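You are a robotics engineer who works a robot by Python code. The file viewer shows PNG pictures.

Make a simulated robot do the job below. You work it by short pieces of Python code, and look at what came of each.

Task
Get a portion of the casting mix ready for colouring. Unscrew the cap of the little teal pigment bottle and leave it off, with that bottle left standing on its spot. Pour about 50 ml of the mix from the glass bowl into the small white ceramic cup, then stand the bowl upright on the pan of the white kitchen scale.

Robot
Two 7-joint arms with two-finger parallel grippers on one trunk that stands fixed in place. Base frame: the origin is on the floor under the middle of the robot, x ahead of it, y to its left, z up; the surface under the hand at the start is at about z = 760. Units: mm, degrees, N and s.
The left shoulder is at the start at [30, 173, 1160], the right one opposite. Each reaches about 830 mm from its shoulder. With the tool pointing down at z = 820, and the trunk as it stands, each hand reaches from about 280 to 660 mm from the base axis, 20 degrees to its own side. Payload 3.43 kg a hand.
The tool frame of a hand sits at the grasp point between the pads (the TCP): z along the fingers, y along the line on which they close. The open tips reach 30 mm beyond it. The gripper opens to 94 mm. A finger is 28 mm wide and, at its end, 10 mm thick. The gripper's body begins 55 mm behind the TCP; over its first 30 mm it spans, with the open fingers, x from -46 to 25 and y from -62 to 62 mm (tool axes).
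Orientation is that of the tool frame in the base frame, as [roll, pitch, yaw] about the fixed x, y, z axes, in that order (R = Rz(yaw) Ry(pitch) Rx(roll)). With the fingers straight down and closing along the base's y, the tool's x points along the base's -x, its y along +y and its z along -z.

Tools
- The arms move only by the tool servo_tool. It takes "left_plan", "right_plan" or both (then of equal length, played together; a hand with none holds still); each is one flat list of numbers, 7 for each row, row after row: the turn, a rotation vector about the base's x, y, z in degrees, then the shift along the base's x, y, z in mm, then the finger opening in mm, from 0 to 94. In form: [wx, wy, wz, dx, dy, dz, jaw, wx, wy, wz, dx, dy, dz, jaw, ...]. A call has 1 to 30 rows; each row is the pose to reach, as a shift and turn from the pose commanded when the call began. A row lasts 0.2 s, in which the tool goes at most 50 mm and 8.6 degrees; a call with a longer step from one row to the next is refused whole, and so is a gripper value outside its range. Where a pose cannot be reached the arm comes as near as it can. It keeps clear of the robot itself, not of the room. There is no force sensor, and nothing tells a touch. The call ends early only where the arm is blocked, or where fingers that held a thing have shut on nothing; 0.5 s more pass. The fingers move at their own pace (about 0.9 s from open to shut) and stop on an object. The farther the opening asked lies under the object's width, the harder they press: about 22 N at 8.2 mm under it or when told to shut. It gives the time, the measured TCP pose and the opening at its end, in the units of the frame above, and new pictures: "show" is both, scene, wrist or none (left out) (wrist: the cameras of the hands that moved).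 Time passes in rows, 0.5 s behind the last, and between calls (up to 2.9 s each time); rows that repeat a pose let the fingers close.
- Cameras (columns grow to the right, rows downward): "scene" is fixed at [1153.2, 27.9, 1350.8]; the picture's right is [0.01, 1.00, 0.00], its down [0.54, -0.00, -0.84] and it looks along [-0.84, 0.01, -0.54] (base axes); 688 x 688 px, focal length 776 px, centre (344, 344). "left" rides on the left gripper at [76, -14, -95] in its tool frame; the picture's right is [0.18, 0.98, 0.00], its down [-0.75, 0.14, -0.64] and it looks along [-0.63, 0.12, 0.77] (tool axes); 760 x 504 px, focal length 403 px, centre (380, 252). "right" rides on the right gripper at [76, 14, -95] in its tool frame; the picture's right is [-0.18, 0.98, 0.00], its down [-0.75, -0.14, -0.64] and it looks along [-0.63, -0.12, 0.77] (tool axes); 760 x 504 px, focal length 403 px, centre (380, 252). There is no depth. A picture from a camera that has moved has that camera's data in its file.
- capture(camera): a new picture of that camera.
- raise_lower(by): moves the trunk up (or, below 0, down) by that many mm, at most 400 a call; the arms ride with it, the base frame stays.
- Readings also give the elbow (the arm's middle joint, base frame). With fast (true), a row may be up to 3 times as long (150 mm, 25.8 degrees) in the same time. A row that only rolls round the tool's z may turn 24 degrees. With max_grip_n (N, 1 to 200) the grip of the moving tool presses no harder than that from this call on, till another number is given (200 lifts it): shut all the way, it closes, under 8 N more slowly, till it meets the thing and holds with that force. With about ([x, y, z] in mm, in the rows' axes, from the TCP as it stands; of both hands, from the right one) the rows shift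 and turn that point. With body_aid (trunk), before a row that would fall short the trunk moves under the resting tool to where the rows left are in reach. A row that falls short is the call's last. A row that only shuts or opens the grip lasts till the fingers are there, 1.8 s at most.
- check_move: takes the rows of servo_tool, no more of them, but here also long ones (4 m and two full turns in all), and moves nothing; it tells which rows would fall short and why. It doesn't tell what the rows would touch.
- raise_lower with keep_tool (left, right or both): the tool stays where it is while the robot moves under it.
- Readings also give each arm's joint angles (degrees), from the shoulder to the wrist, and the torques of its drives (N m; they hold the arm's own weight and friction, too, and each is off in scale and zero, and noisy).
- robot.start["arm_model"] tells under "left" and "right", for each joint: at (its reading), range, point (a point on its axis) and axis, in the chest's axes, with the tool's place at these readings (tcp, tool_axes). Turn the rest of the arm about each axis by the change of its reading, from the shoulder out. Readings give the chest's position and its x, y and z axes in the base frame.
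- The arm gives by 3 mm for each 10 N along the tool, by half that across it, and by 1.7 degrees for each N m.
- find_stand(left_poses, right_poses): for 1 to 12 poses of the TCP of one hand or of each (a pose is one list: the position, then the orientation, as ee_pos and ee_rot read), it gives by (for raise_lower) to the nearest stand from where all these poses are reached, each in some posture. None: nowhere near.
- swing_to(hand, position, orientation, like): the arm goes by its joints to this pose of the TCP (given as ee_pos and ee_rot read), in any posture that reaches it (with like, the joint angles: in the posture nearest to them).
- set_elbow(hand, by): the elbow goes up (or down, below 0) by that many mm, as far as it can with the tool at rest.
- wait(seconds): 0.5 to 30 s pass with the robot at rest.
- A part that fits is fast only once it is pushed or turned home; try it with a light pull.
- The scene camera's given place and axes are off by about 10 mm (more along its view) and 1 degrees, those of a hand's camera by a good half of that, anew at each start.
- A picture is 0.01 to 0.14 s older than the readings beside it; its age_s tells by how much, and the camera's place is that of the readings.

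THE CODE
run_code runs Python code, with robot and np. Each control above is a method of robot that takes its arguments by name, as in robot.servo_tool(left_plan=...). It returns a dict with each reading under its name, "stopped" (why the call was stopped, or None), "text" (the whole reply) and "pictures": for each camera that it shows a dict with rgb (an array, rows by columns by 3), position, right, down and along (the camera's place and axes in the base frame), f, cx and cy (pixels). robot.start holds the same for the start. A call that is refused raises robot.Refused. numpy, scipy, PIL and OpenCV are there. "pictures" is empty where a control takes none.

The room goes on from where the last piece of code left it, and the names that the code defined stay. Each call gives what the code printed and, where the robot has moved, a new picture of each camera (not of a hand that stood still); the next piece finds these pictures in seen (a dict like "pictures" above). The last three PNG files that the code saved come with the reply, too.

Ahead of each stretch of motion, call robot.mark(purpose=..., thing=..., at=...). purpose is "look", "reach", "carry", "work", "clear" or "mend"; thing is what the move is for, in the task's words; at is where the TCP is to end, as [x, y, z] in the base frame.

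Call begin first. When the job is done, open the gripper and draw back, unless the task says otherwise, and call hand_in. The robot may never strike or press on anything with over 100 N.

Request:
begin()

```text
The code runs in /workdir/runs/start0.
time_s: 0.0
left_ee_pos: [380.9, 197.8, 1092.2]
left_ee_rot: [-180.0, 0.0, -180.0]
left_finger_gap: 94.1
left_joint angles: [-1.3, 12.6, 2.8, 118.8, -26.1, 53.1, 20.7]
left_joint torques: [-2.29, -9.39, 1.81, -3.27, 0.03, -0.13, 0.18]
left_elbow: [135.1, 272.5, 1449.5]
right_ee_pos: [497.3, -213.5, 1109.8]
right_ee_rot: [-180.0, 0.0, 180.0]
right_finger_gap: 93.9
right_joint angles: [3.7, 29.1, 7.8, 88.5, -26.2, 66.2, 14.7]
right_joint torques: [-6.89, -9.57, 3.8, -7.23, -0.11, 0.03, 0.0]
right_elbow: [216.7, -269.3, 1409.5]
trunk travel left (down, up): [-277.0, 133.0]
chest position: [0.1, 1.4, 1160.2]
chest axes: [[1.0, 0.0, 0.0], [0.0, 1.0, 0.0], [0.0, 0.0, 1.0]]
at 0 s; pictures: scene, right, left
```

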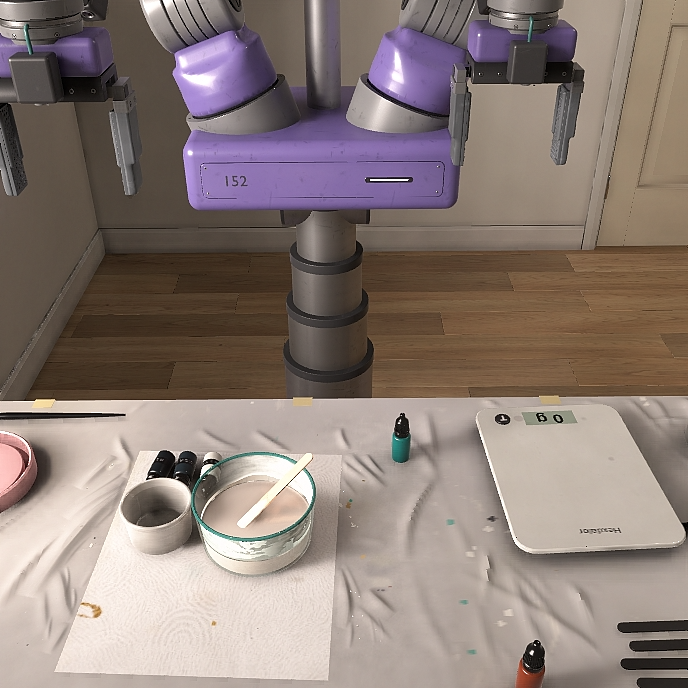

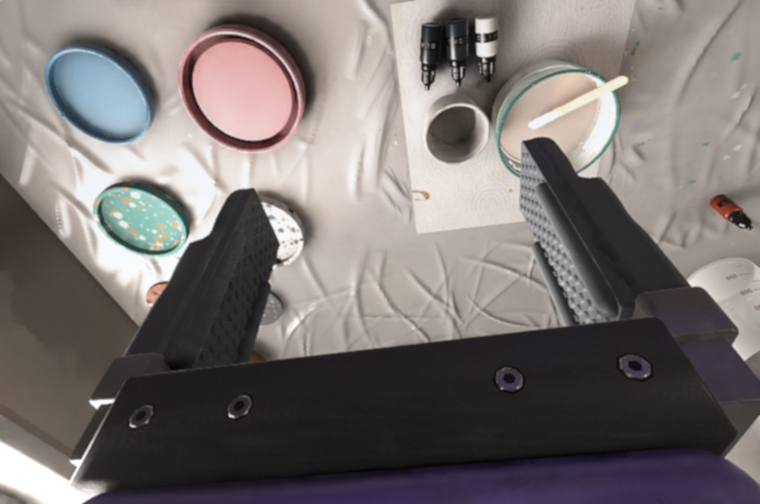

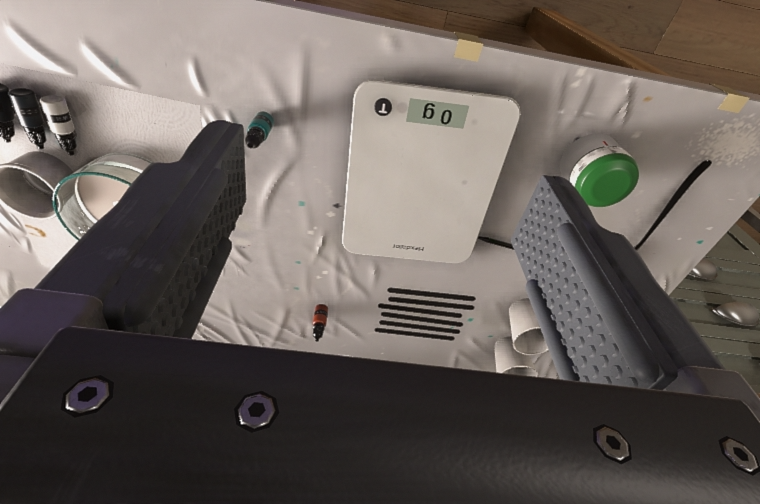

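```python
import numpy as np, cv2
from PIL import Image
s=robot.start
print({k:v for k,v in s.items() if k not in('pictures',)})
P0=s['pictures']
for k,p in P0.items():
    print(k,{a:b for a,b in p.items() if a!='rgb'})
def crop(p,x0,y0,x1,y1,sc,name):
    im=Image.fromarray(np.asarray(p['rgb']).astype(np.uint8)).crop((x0,y0,x1,y1)).resize((int((x1-x0)*sc),int((y1-y0)*sc)),Image.BICUBIC); im.save(name)
crop(P0['scene'],100,420,340,600,4.5,'a.png')
crop(P0['scene'],370,400,440,475,12,'b.png')
crop(P0['right'],400,0,650,200,4.5,'c.png')
```

```text
{'stopped': None, 'text': 'time_s: 0.0\nleft_ee_pos: [380.9, 197.8, 1092.2]\nleft_ee_rot: [-180.0, 0.0, -180.0]\nleft_finger_gap: 94.1\nleft_joint angles: [-1.3, 12.6, 2.8, 118.8, -26.1, 53.1, 20.7]\nleft_joint torques: [-2.29, -9.39, 1.81, -3.27, 0.03, -0.13, 0.18]\nleft_elbow: [135.1, 272.5, 1449.5]\nright_ee_pos: [497.3, -213.5, 1109.8]\nright_ee_rot: [-180.0, 0.0, 180.0]\nright_finger_gap: 93.9\nright_joint angles: [3.7, 29.1, 7.8, 88.5, -26.2, 66.2, 14.7]\nright_joint torques: [-6.89, -9.57, 3.8, -7.23, -0.11, 0.03, 0.0]\nright_elbow: [216.7, -269.3, 1409.5]\ntrunk travel left (down, up): [-277.0, 133.0]\nchest position: [0.1, 1.4, 1160.2]\nchest axes: [[1.0, 0.0, 0.0], [0.0, 1.0, 0.0], [0.0, 0.0, 1.0]]', 'time_s': 0.0, 'left_ee_pos': [380.9, 197.8, 1092.2], 'left_ee_rot': [-180.0, 0.0, -180.0], 'left_finger_gap': 94.1, 'left_joint angles': [-1.3, 12.6, 2.8, 118.8, -26.1, 53.1, 20.7], 'left_joint torques': [-2.29, -9.39, 1.81, -3.27, 0.03, -0.13, 0.18], 'left_elbow': [135.1, 272.5, 1449.5], 'right_ee_pos': [497.3, -213.5, 1109.8], 'right_ee_rot': [-180.0, 0.0, 180.0], 'right_finger_gap': 93.9, 'right_joint angles': [3.7, 29.1, 7.8, 88.5, -26.2, 66.2, 14.7], 'right_joint torques': [-6.89, -9.57, 3.8, -7.23, -0.11, 0.03, 0.0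], 'right_elbow': [216.7, -269.3, 1409.5], 'trunk travel left (down, up)': [-277.0, 133.0], 'chest position': [0.1, 1.4, 1160.2], 'chest axes': [[1.0, 0.0, 0.0], [0.0, 1.0, 0.0], [0.0, 0.0, 1.0]], 'arm_model': {'left': {'at': [-1.27, 12.6, 2.82, 118.8, -26.13, 53.09, 20.72], 'range': [[-129.0, 129.0], [-84.0, 118.0], [-147.0, 147.0], [2.0, 147.0], [-164.0, 164.0], [-115.0, 115.0], [-172.0, 172.0]], 'point': [[30.0, 119.2, -148.5], [30.0, 173.4, 0.0], [51.1, 205.4, 88.8], [134.9, 274.9, 289.7], [229.5, 255.8, 258.0], [380.9, 198.6, 136.4], [380.9, 198.6, 66.4]], 'axis': [[0.0, 0.3429, 0.9394], [0.0221, 0.9391, -0.3428], [-0.2182, -0.3301, -0.9184], [0.0701, 0.9333, -0.3521], [-0.7479, 0.2828, 0.6006], [0.3536, 0.9354, 0.0], [0.0001, 0.0, 1.0]], 'slides': [False, False, False, False, False, False, False], 'tcp': [380.9, 198.6, -68.6], 'tool_axes': [[-1.0, -0.0002, 0.0001], [-0.0002, 1.0, 0.0], [-0.0001, 0.0, -1.0]]}, 'right': {'at': [3.66, 29.11, 7.78, 88.49, -26.17, 66.18, 14.66], 'range': [[-129.0, 129.0], [-84.0, 118.0], [-147.0, 147.0], [2.0, 147.0], [-164.0, 164.0], [-115.0, 115.0], [-172.0, 172.0]], 'point': [[30.0, -119.2, -148.5], [30.0, -173.4, 0.0], [77.0, -205.2, 78.4], [217.5, -270.9, 246.1], [318.2, -260.8, 236.8], [497.3, -213.9, 155.0], [497.3, -213.9, 85.0]], 'axis': [[0.0, 0.3429, -0.9394], [0.0638, 0.9375, 0.3422], [0.4855, -0.3288, 0.8101], [-0.0548, 0.9133, 0.4035], [0.8851, 0.2315, -0.4039], [-0.253, 0.9675, 0.0001], [0.0001, 0.0001, -1.0]], 'slides': [False, False, False, False, False, False, False], 'tcp': [497.3, -213.9, -50.0], 'tool_axes': [[-1.0, 0.0001, -0.0001], [0.0001, 1.0, 0.0001], [0.0001, 0.0001, -1.0]]}}}
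scene {'position': array([1153.2,   27.9, 1350.8]), 'right': array([0.0071, 1.    , 0.    ]), 'down': array([ 0.5414, -0.0039, -0.8407]), 'along': array([-0.8407,  0.006 , -0.5414]), 'f': 776.0, 'cx': 344.0, 'cy': 344.0, 'age_s': 0.128}
right {'position': array([ 421.7, -199. , 1206.1]), 'right': array([ 0.1842,  0.9829, -0.    ]), 'down': array([ 0.7542, -0.1413,  0.6413]), 'along': array([ 0.6304, -0.1182, -0.7673]), 'f': 403.0, 'cx': 380.0, 'cy': 252.0, 'age_s': 0.125}
left {'position': array([ 304.9,  183.7, 1186.5]), 'right': array([-1.836e-01,  9.830e-01, -9.000e-04]), 'down': array([0.7543, 0.1414, 0.6411]), 'along': array([ 0.6303,  0.117 , -0.7674]), 'f': 403.0, 'cx': 380.0, 'cy': 252.0, 'age_s': 0.117}
at 0 s; pictures: a.png, b.png, c.png
```

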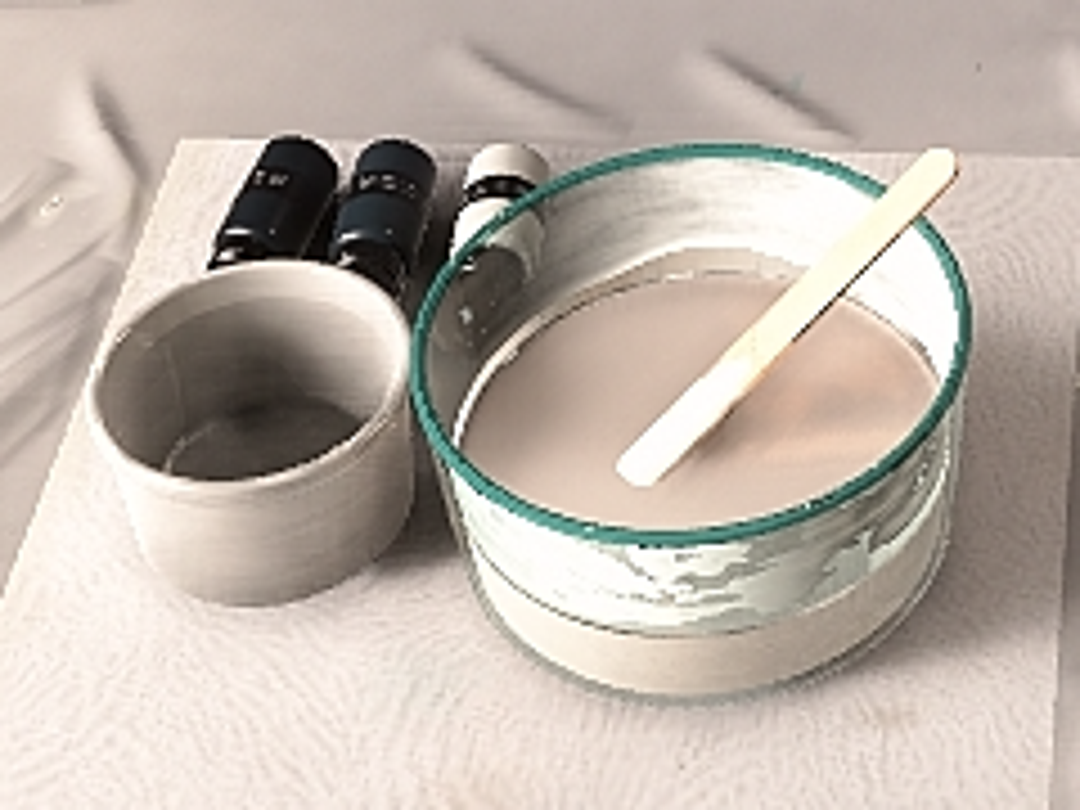

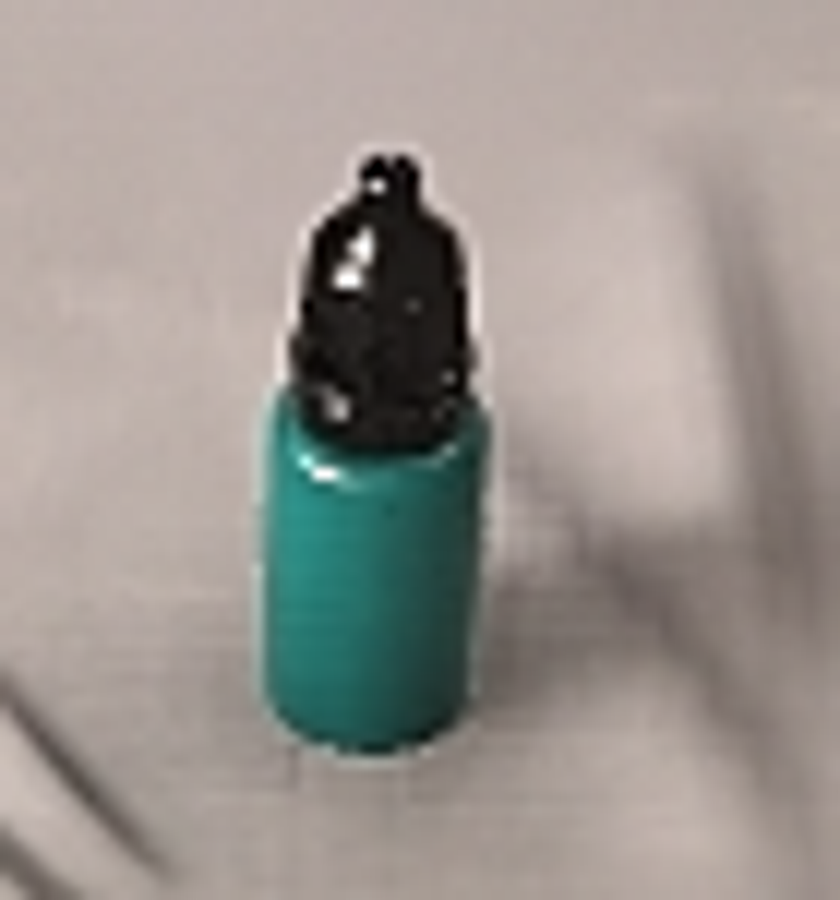

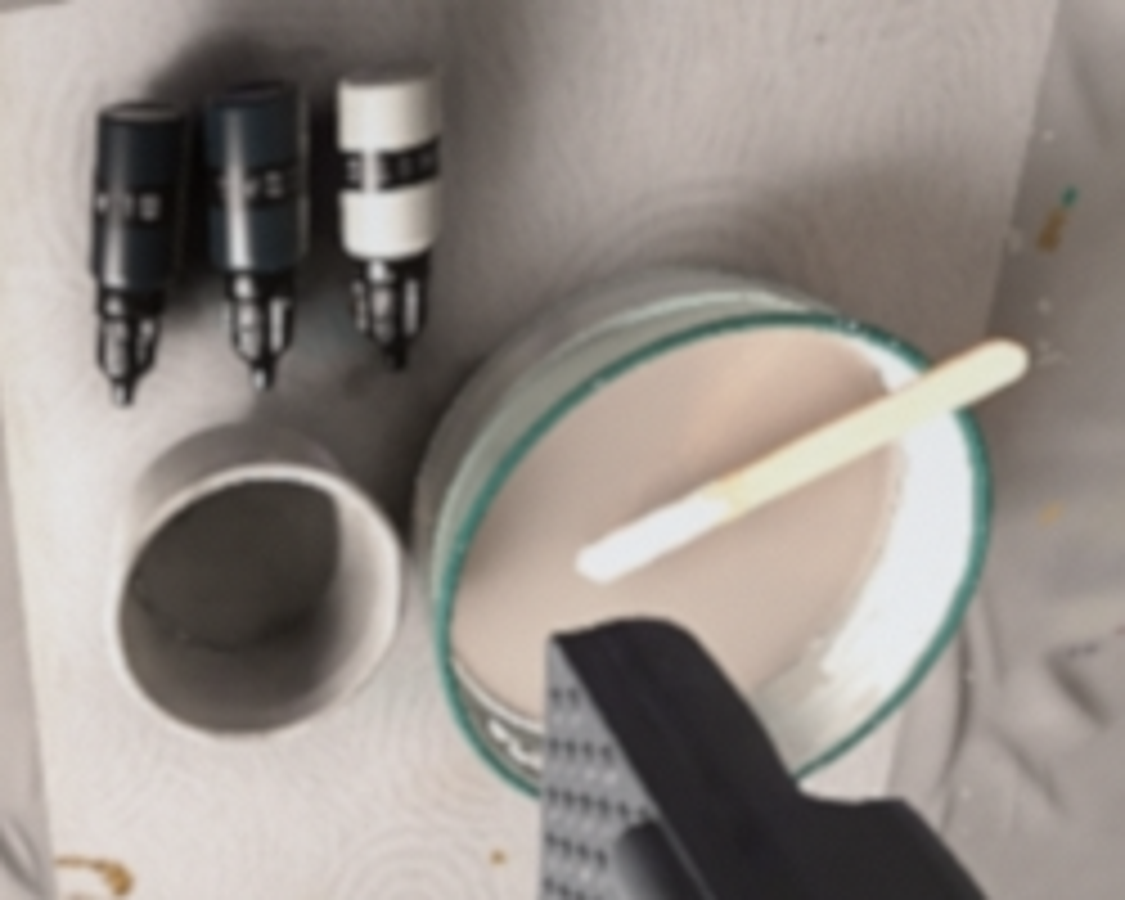

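```python
crop(P0['left'],0,70,200,250,5.5,'a.png')
crop(P0['left'],220,90,300,170,12,'b.png')
crop(P0['scene'],440,380,688,688,3.5,'c.png')
```

```text
at 0 s; pictures: a.png, b.png, c.png
```

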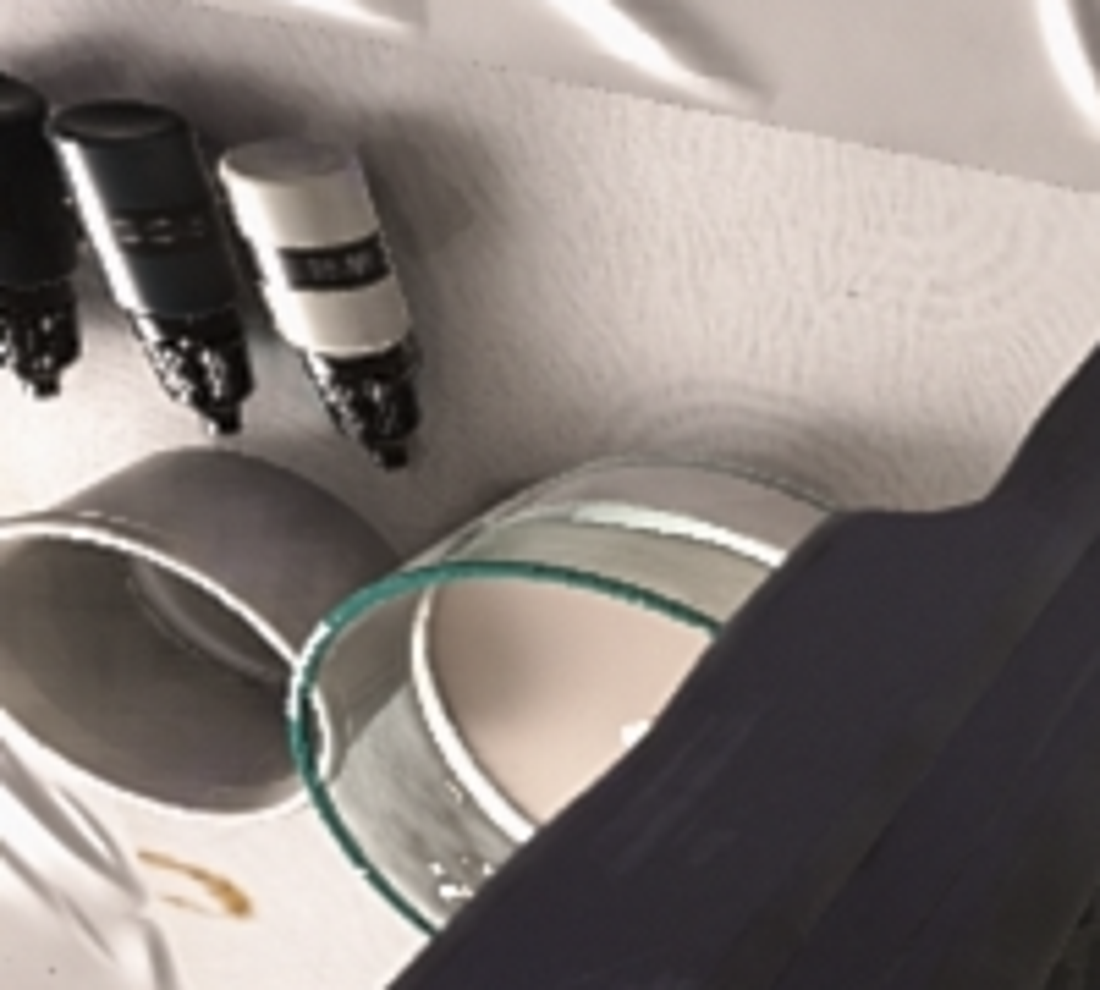

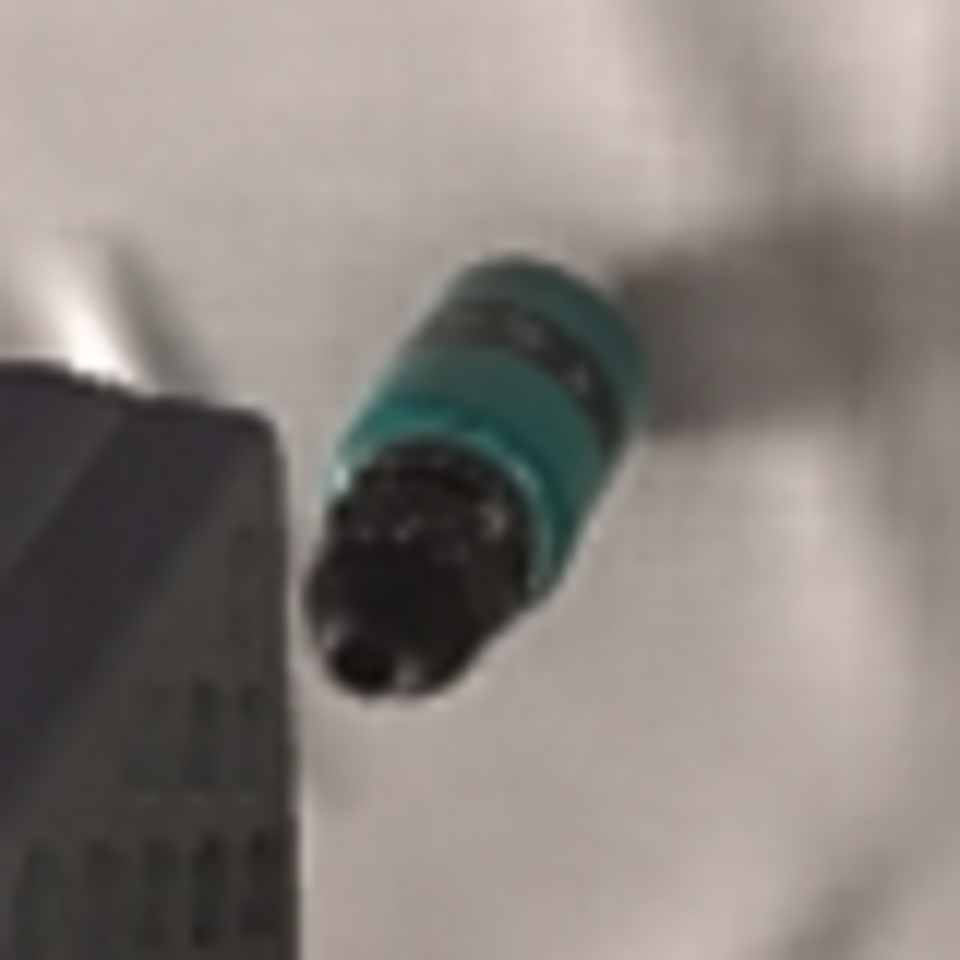

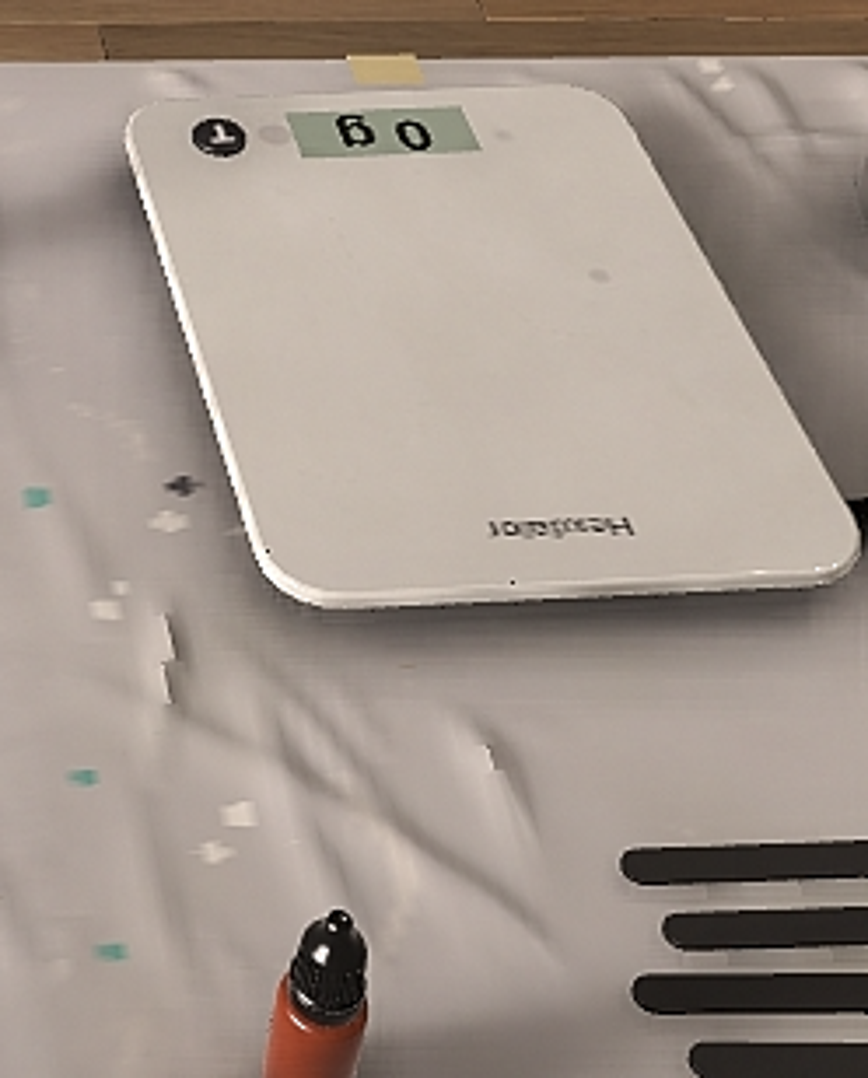

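```python
from scipy.spatial.transform import Rotation as Rot
from scipy.optimize import least_squares
def ray(p,u,v):
    d=np.array(p['along'])+np.array(p['right'])*(u-p['cx'])/p['f']+np.array(p['down'])*(v-p['cy'])/p['f']
    return np.array(p['position'],float),d/np.linalg.norm(d)
def onz(p,u,v,z):
    o,d=ray(p,u,v); return o+d*(z-o[2])/d[2]
def proj(p,X):
    X=np.asarray(X,float)-p['position']; z=X@np.array(p['along'])
    return np.stack([p['cx']+p['f']*(X@np.array(p['right']))/z,p['cy']+p['f']*(X@np.array(p['down']))/z],-1)
def tri(obs):
    A=np.zeros((3,3));b=np.zeros(3)
    for p,u,v in obs:
        o,d=ray(p,u,v);M=np.eye(3)-np.outer(d,d);A+=M;b+=M@o
    X=np.linalg.solve(A,b)
    return X,[round(float(np.linalg.norm(np.cross(X-ray(p,u,v)[0],ray(p,u,v)[1]))),1) for p,u,v in obs]
np.set_printoptions(precision=1,suppress=True)
S,L,Rr=P0['scene'],P0['left'],P0['right']
for nm,o in dict(t1=[(S,450.3,522),(L,301,203),(Rr,736,56)],t2=[(S,463.7,602),(L,297,262),(Rr,705,144)],t3=[(S,471.7,652),(L,295.5,289),(Rr,690,183)],cross=[(S,492,518.7),(L,336,205)],dot=[(S,214,623),(Rr,510.4,190.4)],corner=[(S,55,671),(Rr,416,233)],
  tip=[(S,370+390/12,400+165/12),(L,220+365/12,90+660/12)],stickend=[(S,100+945/4.5,420+152/4.5),(Rr,400+1025/4.5,352/4.5)],sticklow=[(S,100+630/4.5,420+478/4.5),(Rr,400+585/4.5,570/4.5)],tare=[(S,440+219/3.5,380+137/3.5),(L,383,107)],redtip=[(S,440+340/3.5,380+915/3.5),(L,318.5,338),(Rr,749,226)]).items():
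    print(nm,tri(o),[onz(p,u,v,760) for p,u,v in o])
crop(L,280,180,400,350,6,'a.png'); crop(Rr,620,0,760,250,4,'b.png'); crop(S,320,480,540,688,4.5,'c.png')
```

```text
t1 (array([591. , 137. , 769.3]), [4.4, 2.2, 5.4]) [array([577.4, 142.2, 760. ]), array([594.8, 136.8, 760. ]), array([597.9, 139.5, 760. ])]
t2 (array([688.6, 137.4, 768.5]), [3.9, 1.3, 4.5]) [array([678.5, 142.3, 760. ]), array([694.8, 137.2, 760. ]), array([695.7, 139.4, 760. ])]
t3 (array([741.2, 137.1, 768.5]), [4.2, 1.7, 5.4]) [array([731.5, 142. , 760. ]), array([749.3, 137.9, 760. ]), array([748.7, 137.7, 760. ])]
cross (array([583.2, 181.9, 770.4]), [1.6, 1.6]) [array([573.1, 186.3, 760. ]), array([589.7, 180.2, 760. ])]
dot (array([709.6, -85.9, 771.7]), [2.1, 2.1]) [array([700. , -86.2, 760. ]), array([718. , -84.8, 760. ])]
corner (array([ 755. , -211.2,  770.9]), [0.8, 0.8]) [array([ 747.4, -214.9,  760. ]), array([ 763.6, -212.3,  760. ])]
tip (array([489.2,  95.2, 833.4]), [0.7, 0.7]) [array([395.3, 105.5, 760. ]), array([527.4,  76. , 760. ])]
stickend (array([566.9,  -4.6, 842.2]), [3.5, 3.5]) [array([469.3,  -6.4, 760. ]), array([600.5,  34.8, 760. ])]
sticklow (array([618. , -72. , 795.8]), [3.3, 3.3]) [array([581.8, -75.2, 760. ]), array([636. , -64.4, 760. ])]
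tare (array([446.7, 214.6, 791.6]), [1.8, 1.8]) [array([406.8, 227.1, 760. ]), array([457.7, 215.1, 760. ])]
redtip (array([773.7, 179.3, 826.1]), [3.8, 2.8, 5.7]) [array([721.2, 201.2, 760. ]), array([859.1, 181.8, 760. ]), array([835.7, 237.3, 760. ])]
at 0 s; pictures: a.png, b.png, c.png
```

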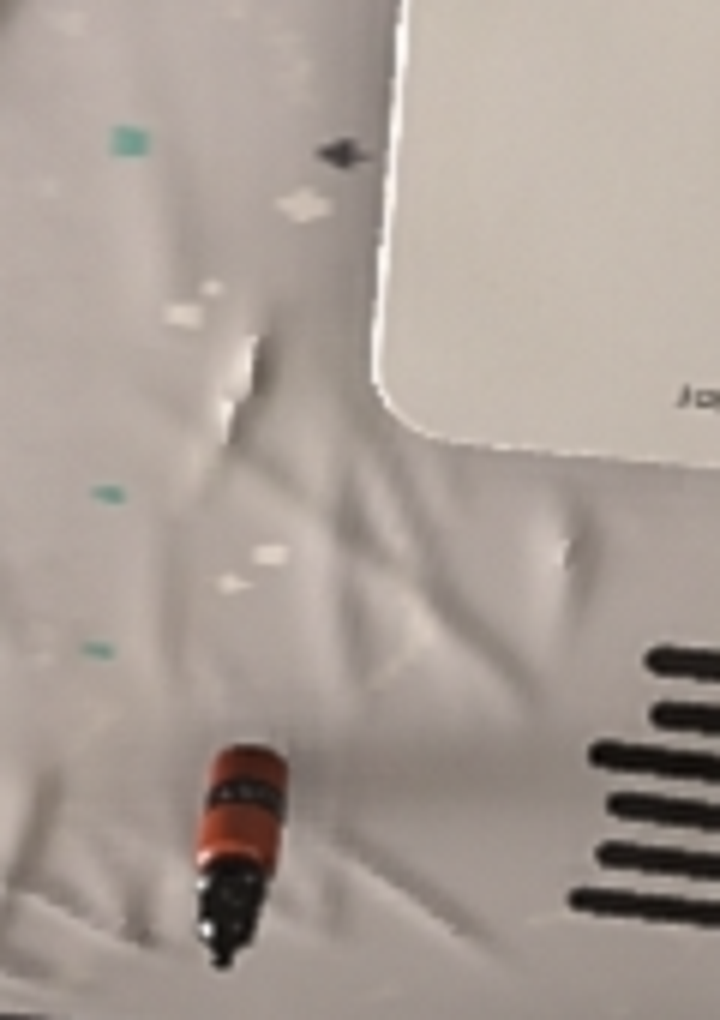

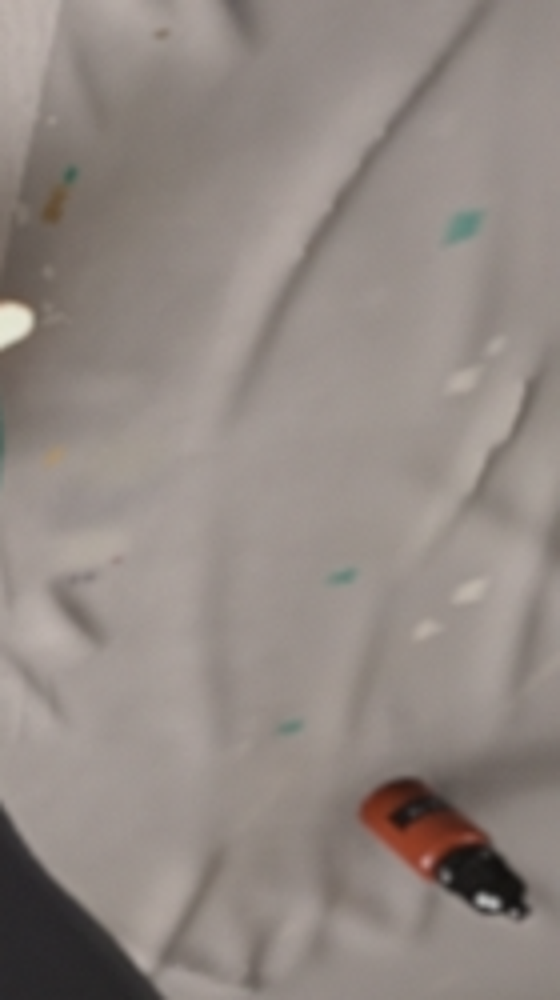

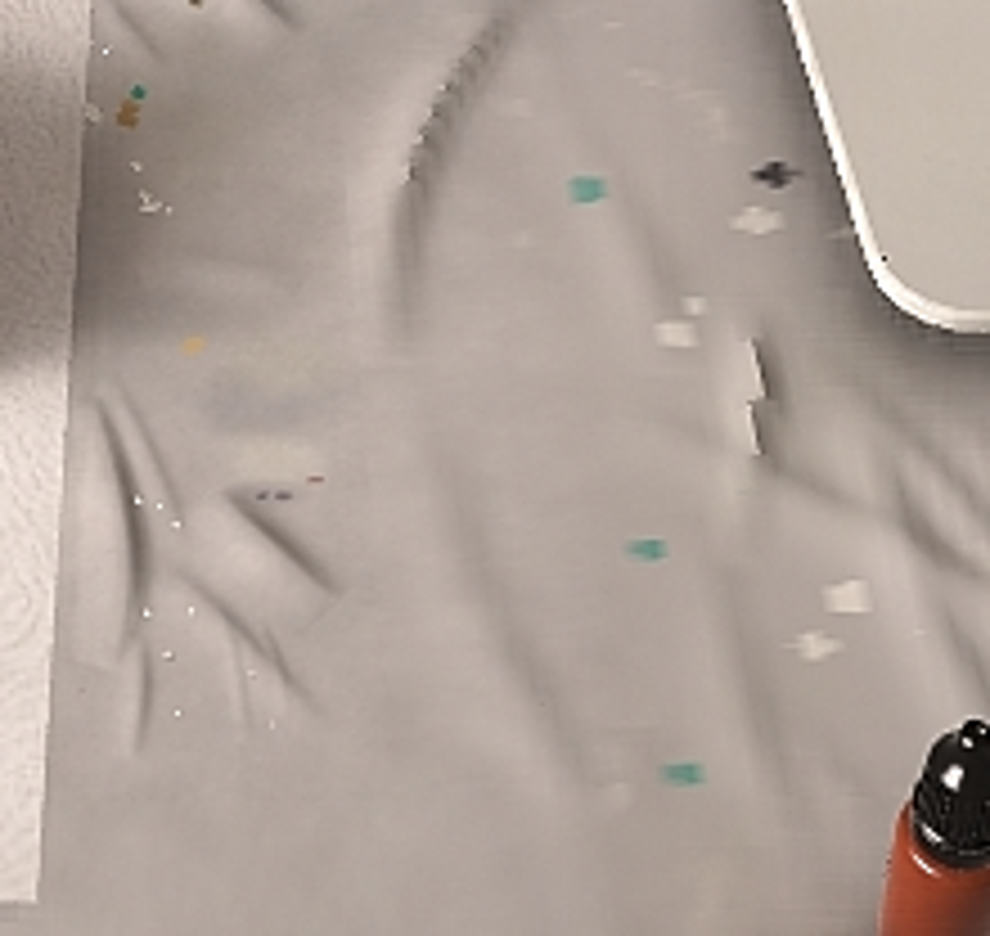

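```python
crop(S,430,0,620,190,5.5,'a.png'); crop(S,0,0,190,210,5,'b.png')
for uv in [(45,399),(302,397),(550,396),(680,395)]: print(onz(S,*uv,768))
for uv in [(220,0),(470,37),(760,92)]: print(onz(L,*uv,765))
crop(L,0,0,760,504,1.8,'c.png')
```

```text
[ 372.5 -340.2  768. ]
[370.6 -19.2 768. ]
[370.7 292.3 768. ]
[369.8 456.4 768. ]
[388.5  53.2 765. ]
[375.9 282.9 765. ]
[369.9 590.8 765. ]
at 0 s; pictures: a.png, b.png, c.png
```

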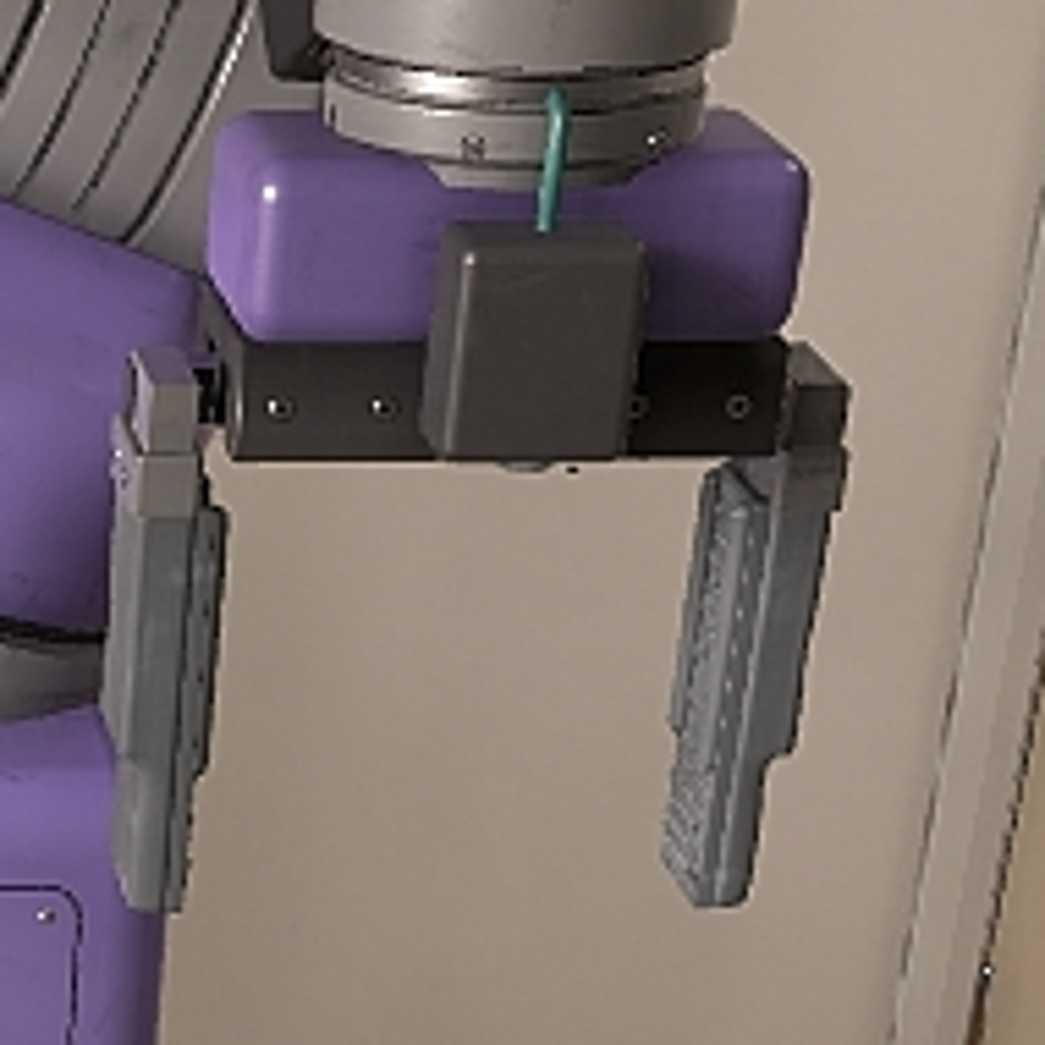

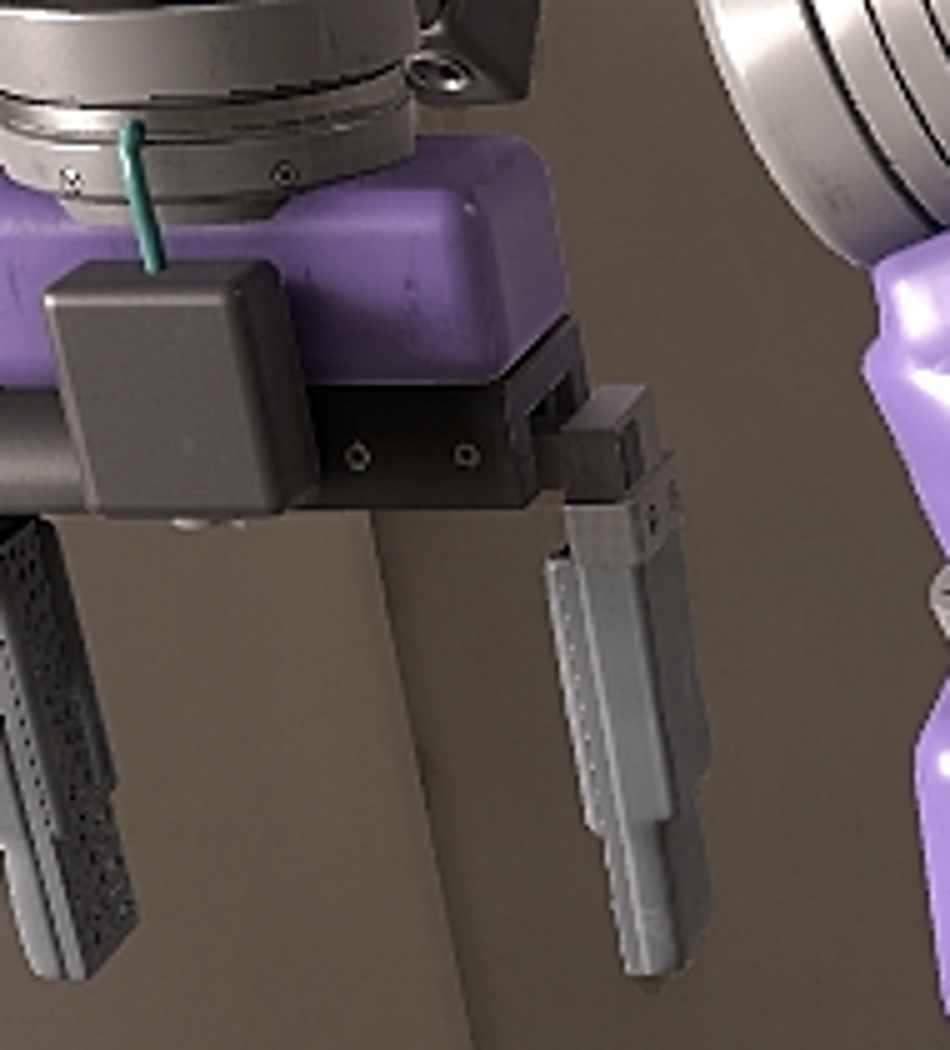

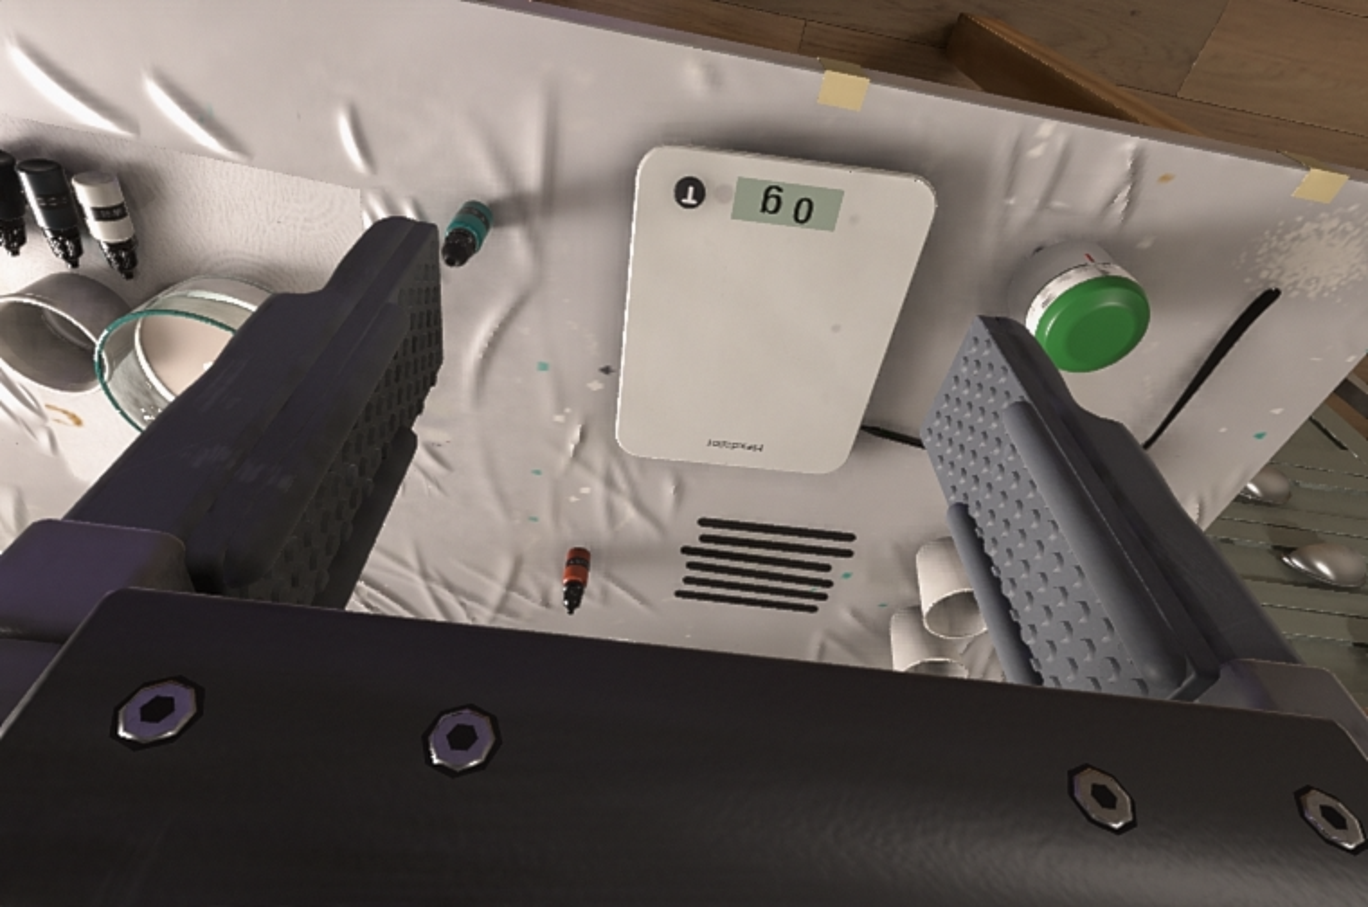

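```python
def pose(r,h): return np.array(r[h+'_ee_pos'],float),Rot.from_euler('xyz',r[h+'_ee_rot'],degrees=True).as_matrix()
def cam_corr(p,c):
    # c: shift (cam axes, mm), rotvec (cam axes, deg)
    A=np.stack([p['right'],p['down'],p['along']],1); U,_,Vt=np.linalg.svd(A);A=U@Vt
    B=A@Rot.from_rotvec(np.radians(c[3:6])).as_matrix()
    q=dict(p);q['position']=np.array(p['position'])+A@c[:3];q['right'],q['down'],q['along']=B.T
    return q
def cc(x0,y0,sc): return lambda X,Y:(x0+X/sc,y0+Y/sc)
l=cc(280,180,6);r_=cc(620,0,4);s_=cc(320,480,4.5)
W={} # world points: name -> list of (camname,pic,u,v)
def add(n,cam,p,uv): W.setdefault(n,[]).append((cam,p,uv[0],uv[1]))
for n,a,b,c in [('T_t1',(587,189),(130,142),(463,227)),('T_cross',(775,174),(343,153),None),('T_w1',(757,220),(304,206),None),('T_ws',(694,305),(211,289),(497,345)),('T_wb',(676,334),(183,315),(462,381)),('T_t2',(647,549),(108,494),(342,577)),('T_t3',(683,774),(98,651),(290,727)),('T_w4',(848,596),(270,554),(470,591)),('T_w5',(815,646),(231,583),(427,629)),('T_ts',(138,92),None,(70,175)),('T_or',(193,346),None,(52,457)),('redtip',(975,727),(222,960),(521,911))]:
    if a: add(n,'scene',S,s_(*a))
    if b: add(n,'left',L,l(*b))
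    if c: add(n,'right',Rr,r_(*c))
add('T_dot','scene',S,(214,623.3));add('T_dot','right',Rr,(510.4,190.4))
add('T_corner','scene',S,(55,671));add('T_corner','right',Rr,(416,233))
add('tip','scene',S,(370+390/12,400+170/12));add('tip','left',L,(220+365/12,90+660/12))
add('tare','scene',S,(440+219/3.5,380+137/3.5));add('tare','left',L,(689.5/1.8,192.5/1.8))
add('T_tape','scene',S,(440+388/3.5,380+85/3.5));add('T_tape','left',L,(840/1.8,107/1.8))
add('wtip','left',L,(393/5.5,70+463/5.5));add('wtip','right',Rr,(400+396/4.5,365/4.5))
add('btip','left',L,(228/5.5,70+430/5.5));add('btip','right',Rr,(400+263/4.5,385/4.5))
add('ktip','left',L,(46/5.5,70+392/5.5));add('ktip','right',Rr,(400+124/4.5,403/4.5))
add('T_ring','left',L,(235/5.5,70+900/5.5));add('T_ring','right',Rr,(400+119/4.5,880/4.5));add('T_ring','scene',S,(96.5,612))
add('stickend','scene',S,(100+945/4.5,420+152/4.5));add('stickend','right',Rr,(400+1025/4.5,352/4.5))
H=[] # hand features: (cam,pic,handpose,gap,kind,sx,sy,u,v,sigma)
def addh(cam,p,r,h,kind,sx,sy,uv,sg=1.): H.append((cam,p,pose(r,h),r[h+'_finger_gap'],kind,sx,sy,uv[0],uv[1],sg))
for (k,sy),a,b,c in zip([('s2',-1),('s1',-1),('s1',1),('s2',1)],[(157,710),(461,739),(1102,797),(1333,819)],[(141,416),(239,406),(509,379),(634,367)],[(280,407),(384,407),(637,406),(738,406)]):
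    addh('left',L,s,'left',k,1,sy,(a[0]/1.8,a[1]/1.8),1.5);addh('right',Rr,s,'right',k,1,sy,b,1.5);addh('scene',S,s,'left',k,-1,sy,cc(430,0,5.5)(*c),0.7)
addh('scene',S,s,'right','s1',-1,1,(357/5,456/5),.7);addh('scene',S,s,'right','s2',-1,1,(467/5,455/5),.7)
for sx,sy,uv in [(-1,-1,(182,910)),(-1,1,(697,906)),(1,1,(660,862))]: addh('scene',S,s,'left','tip',sx,sy,cc(430,0,5.5)(*uv))
for sx,sy,uv in [(-1,-1,(88,978)),(1,-1,(138,922)),(-1,1,(625,973))]: addh('scene',S,s,'right','tip',sx,sy,cc(0,0,5)(*uv))
for sx,sy,uv in [(1,-1,(436,224)),(-1,-1,(442,362)),(1,1,(977,317)),(-1,1,(921,434))]: addh('left',L,s,'left','tip',sx,sy,cc(0,0,1.8)(*uv),2.)
for sx,sy,uv in [(1,1,(522.9,141.6)),(-1,1,(521,212)),(1,-1,(254,189)),(-1,-1,(279,247))]: addh('right',Rr,s,'right','tip',sx,sy,uv,2.)
CI={'scene':0,'left':6,'right':12}
def hp(g,kind,sx,sy,gap):
    xs,y1,y2,zs,w,dg,zt=g
    if kind=='s1': return np.array([sx*xs,sy*y1,zs])
    if kind=='s2': return np.array([sx*xs,sy*y2,zs])
    return np.array([sx*w,sy*(gap/2+dg),zt])
def BA(verbose=True):
    global C,ZT,G,PT
    names=[n for n in W if len(W[n])>1]
    x0=np.concatenate([np.zeros(18),[762],[22,23,42,-65,11,0,30]]+[tri([o[1:] for o in W[n]])[0] for n in names])
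    def res(x,lab=None):
        out=[x[:6]/np.array([7,7,12,.7,.7,.7]),x[6:12]/np.array([4,4,6,.45,.45,.45]),x[12:18]/np.array([4,4,6,.45,.45,.45]),[(x[18]-760)/5],[x[24]/1.5,(x[25]-30)/0.7]]
        cache={}
        def cp(cam,p):
            if id(p) not in cache: cache[id(p)]=cam_corr(p,x[CI[cam]:CI[cam]+6])
            return cache[id(p)]
        for i,n in enumerate(names):
            X=x[26+3*i:29+3*i]
            if n.startswith('T_'): out.append([(X[2]-x[18])/0.7])
            for cam,p,u,v in W[n]:
                e=proj(cp(cam,p),X)-[u,v]; out.append(e/0.8)
                if lab is not None: lab.append((n,cam,e))
        for cam,p,(t,R),gap,kind,sx,sy,u,v,sg in H:
            e=proj(cp(cam,p),t+R@hp(x[19:26],kind,sx,sy,gap))-[u,v]; out.append(e/sg)
            if lab is not None: lab.append((kind+str((sx,sy)),cam,e))
        return np.concatenate(out)
    o=least_squares(res,x0,loss='soft_l1',f_scale=2.); x=o.x
    sd=np.sqrt(np.diag(np.linalg.inv(o.jac.T@o.jac)))
    C={k:x[i:i+6] for k,i in CI.items()};ZT=x[18];G=x[19:26];PT={n:x[26+3*i:29+3*i] for i,n in enumerate(names)}
    with np.printoptions(precision=2): print(C,'ZT',ZT,sd[18],'G',G)
    if verbose:
        for i,n in enumerate(names): print(n,PT[n],sd[26+3*i:29+3*i])
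    lab=[];res(x,lab);print([(a,b,e) for a,b,e in lab if np.linalg.norm(e)>1.5])
BA()
def K(cam,p): return cam_corr(p,C[cam])
```

```text
{'scene': array([-2.91,  8.9 , -0.86, -0.35, -0.19,  0.16]), 'left': array([-2.66,  0.74, 10.48,  0.09, -0.38,  0.24]), 'right': array([-2.37, -2.73, -3.88, -0.26, -0.48,  0.1 ])} ZT 759.8080055289504 1.2127615777765335 G [ 24.27  21.59  39.31 -63.53  13.78   0.85  29.85]
T_t1 [597.3 134.  759.9] [1.2 0.9 1.3]
T_cross [592.4 177.4 759.7] [1.3 1.  1.3]
T_w1 [606.7 170.9 759.9] [1.3 1.  1.3]
T_ws [631.3 153.5 760. ] [1.2 0.9 1.3]
T_wb [639.7 148.  760. ] [1.2 0.9 1.3]
T_t2 [695.3 134.4 759.7] [1.2 1.  1.3]
T_t3 [747.1 134.4 759.6] [1.2 1.1 1.4]
T_w4 [707.2 172.9 759.8] [1.2 1.1 1.3]
T_w5 [718.5 164.6 759.6] [1.2 1.1 1.3]
T_ts [565.5  32.8 759.9] [1.2 0.8 1.3]
T_or [641.4  43.6 759.6] [1.3 0.9 1.3]
redtip [781.6 174.5 820.7] [1.2 1.1 1.5]
T_dot [716.4 -90.4 759.8] [1.3 0.9 1.3]
T_corner [ 762.2 -217.8  759.7] [1.5 1.  1.3]
tip [498.   89.9 821.5] [1.1 0.7 1.3]
tare [455.3 209.9 779.4] [1.1 0.9 1.5]
T_tape [402.5 281.8 759.9] [1.2 1.  1.3]
wtip [ 570.4 -117.8  770.2] [1.2 0.8 1.9]
btip [ 569.2 -148.3  769.7] [1.3 0.8 1.9]
ktip [ 567.  -180.8  769.7] [1.3 0.9 2. ]
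T_ring [ 704.  -197.4  760. ] [1.3 0.8 1.3]
stickend [570.4  -6.8 829.9] [1.  0.8 1.3]
[('tip(-1, 1)', 'right', array([-1.5, -3. ])), ('tip(-1, -1)', 'right', array([ 0.7, -1.5]))]
at 0 s; pictures: none, as the robot has not moved
```

```python
Sc,Lc,Rc=K('scene',S),K('left',L),K('right',Rr)
def circ(c,r,n=120):
    a=np.linspace(0,2*np.pi,n);return np.array(c)+r*np.stack([np.cos(a),np.sin(a),0*a],1)
def fitc(obs,x0):
    def res(x): return [np.linalg.norm(onz(p,u,v,x[2])[:2]-x[:2])-x[3] for p,u,v in obs]
    o=least_squares(res,x0,loss='soft_l1');return o.x,np.std(o.fun)
def green(p,box):
    im=np.asarray(p['rgb']).astype(int);m=(im[...,1]-im[...,0]>28)
    v,u=np.nonzero(m);k=(u>=box[0])&(u<box[2])&(v>=box[1])&(v<box[3]);return [(p,a+.5,b+.5) for a,b in zip(u[k],v[k])]
ob=green(Sc,(180,440,325,550))+green(Lc,(40,160,140,250))+green(Rc,(490,60,625,185))
print(len(ob),fitc(ob,[610,-60,820,57]))
a=cc(100,420,4.5);b=cc(400,0,4.5);c=cc(0,70,5.5)
ob=[(Sc,*a(*q)) for q in [(91,400),(130,322),(200,280),(290,265),(370,288),(408,340),(375,425),(300,473),(210,487),(130,462)]]+[(Rc,*b(*q)) for q in [(117,610),(150,520),(260,469),(350,495),(398,580),(360,680),(240,737),(150,700)]]+[(Lc,*c(*q)) for q in [(40,527),(140,548),(230,602),(290,660),(230,812),(100,776)]]
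print(fitc(ob,[610,-160,808,33]))
def overlay(p,box,sc,curves,name):
    x0,y0,x1,y1=box
    im=np.array(Image.fromarray(np.asarray(p['rgb']).astype(np.uint8)).crop(box).resize((int((x1-x0)*sc),int((y1-y0)*sc)),Image.BICUBIC))
    cols=[(255,0,0),(0,0,255),(255,200,0),(255,0,255),(0,200,0),(0,255,255)]
    for i,cv in enumerate(curves):
        for q in (proj(p,cv).reshape(-1,2)-[x0,y0])*sc:
            if abs(q).max()<1e4: cv2.circle(im,(int(q[0]),int(q[1])),1,cols[i%6],-1)
    Image.fromarray(im).save(name)
B=np.array([498,89.9])
cs=[circ([*B,760],10,40),circ([*B,793],10,40),circ([*B,797],8,40),circ([*B,812],7,40),circ([*B,822],2.5,20)]
overlay(Sc,(370,400,440,475),12,cs,'a.png');overlay(Lc,(220,90,300,170),12,cs,'b.png')
for q in [(390,75),(388,258),(390,280),(392,325),(395,345),(396,368),(338,170),(440,170),(350,300),(428,300)]: print(onz(Rc,*b(*q),770))
for q in [(640,146),(940,178),(838,474),(612,455)]: print(onz(Lc,q[0]/1.8,q[1]/1.8,779.4))
```

```text
1286 (array([615.8, -60.5, 819.3,  57.8]), np.float64(0.8917643992767004))
(array([ 608.8, -157.6,  802. ,   33. ]), np.float64(0.6740691447240107))
[ 510.2 -117.8  770. ]
[ 546.6 -119.1  770. ]
[ 551.3 -118.7  770. ]
[ 561.2 -118.5  770. ]
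[ 565.8 -117.9  770. ]
[ 571.  -117.8  770. ]
[ 526.5 -129.3  770. ]
[ 530.7 -107.6  770. ]
[ 553.9 -127.7  770. ]
[ 557.3 -110.4  770. ]
[435.7 179.4 779.4]
[423.3 342.4 779.4]
[639.2 354.3 779.4]
[650.8 189.1 779.4]
at 0 s; pictures: a.png, b.png
```

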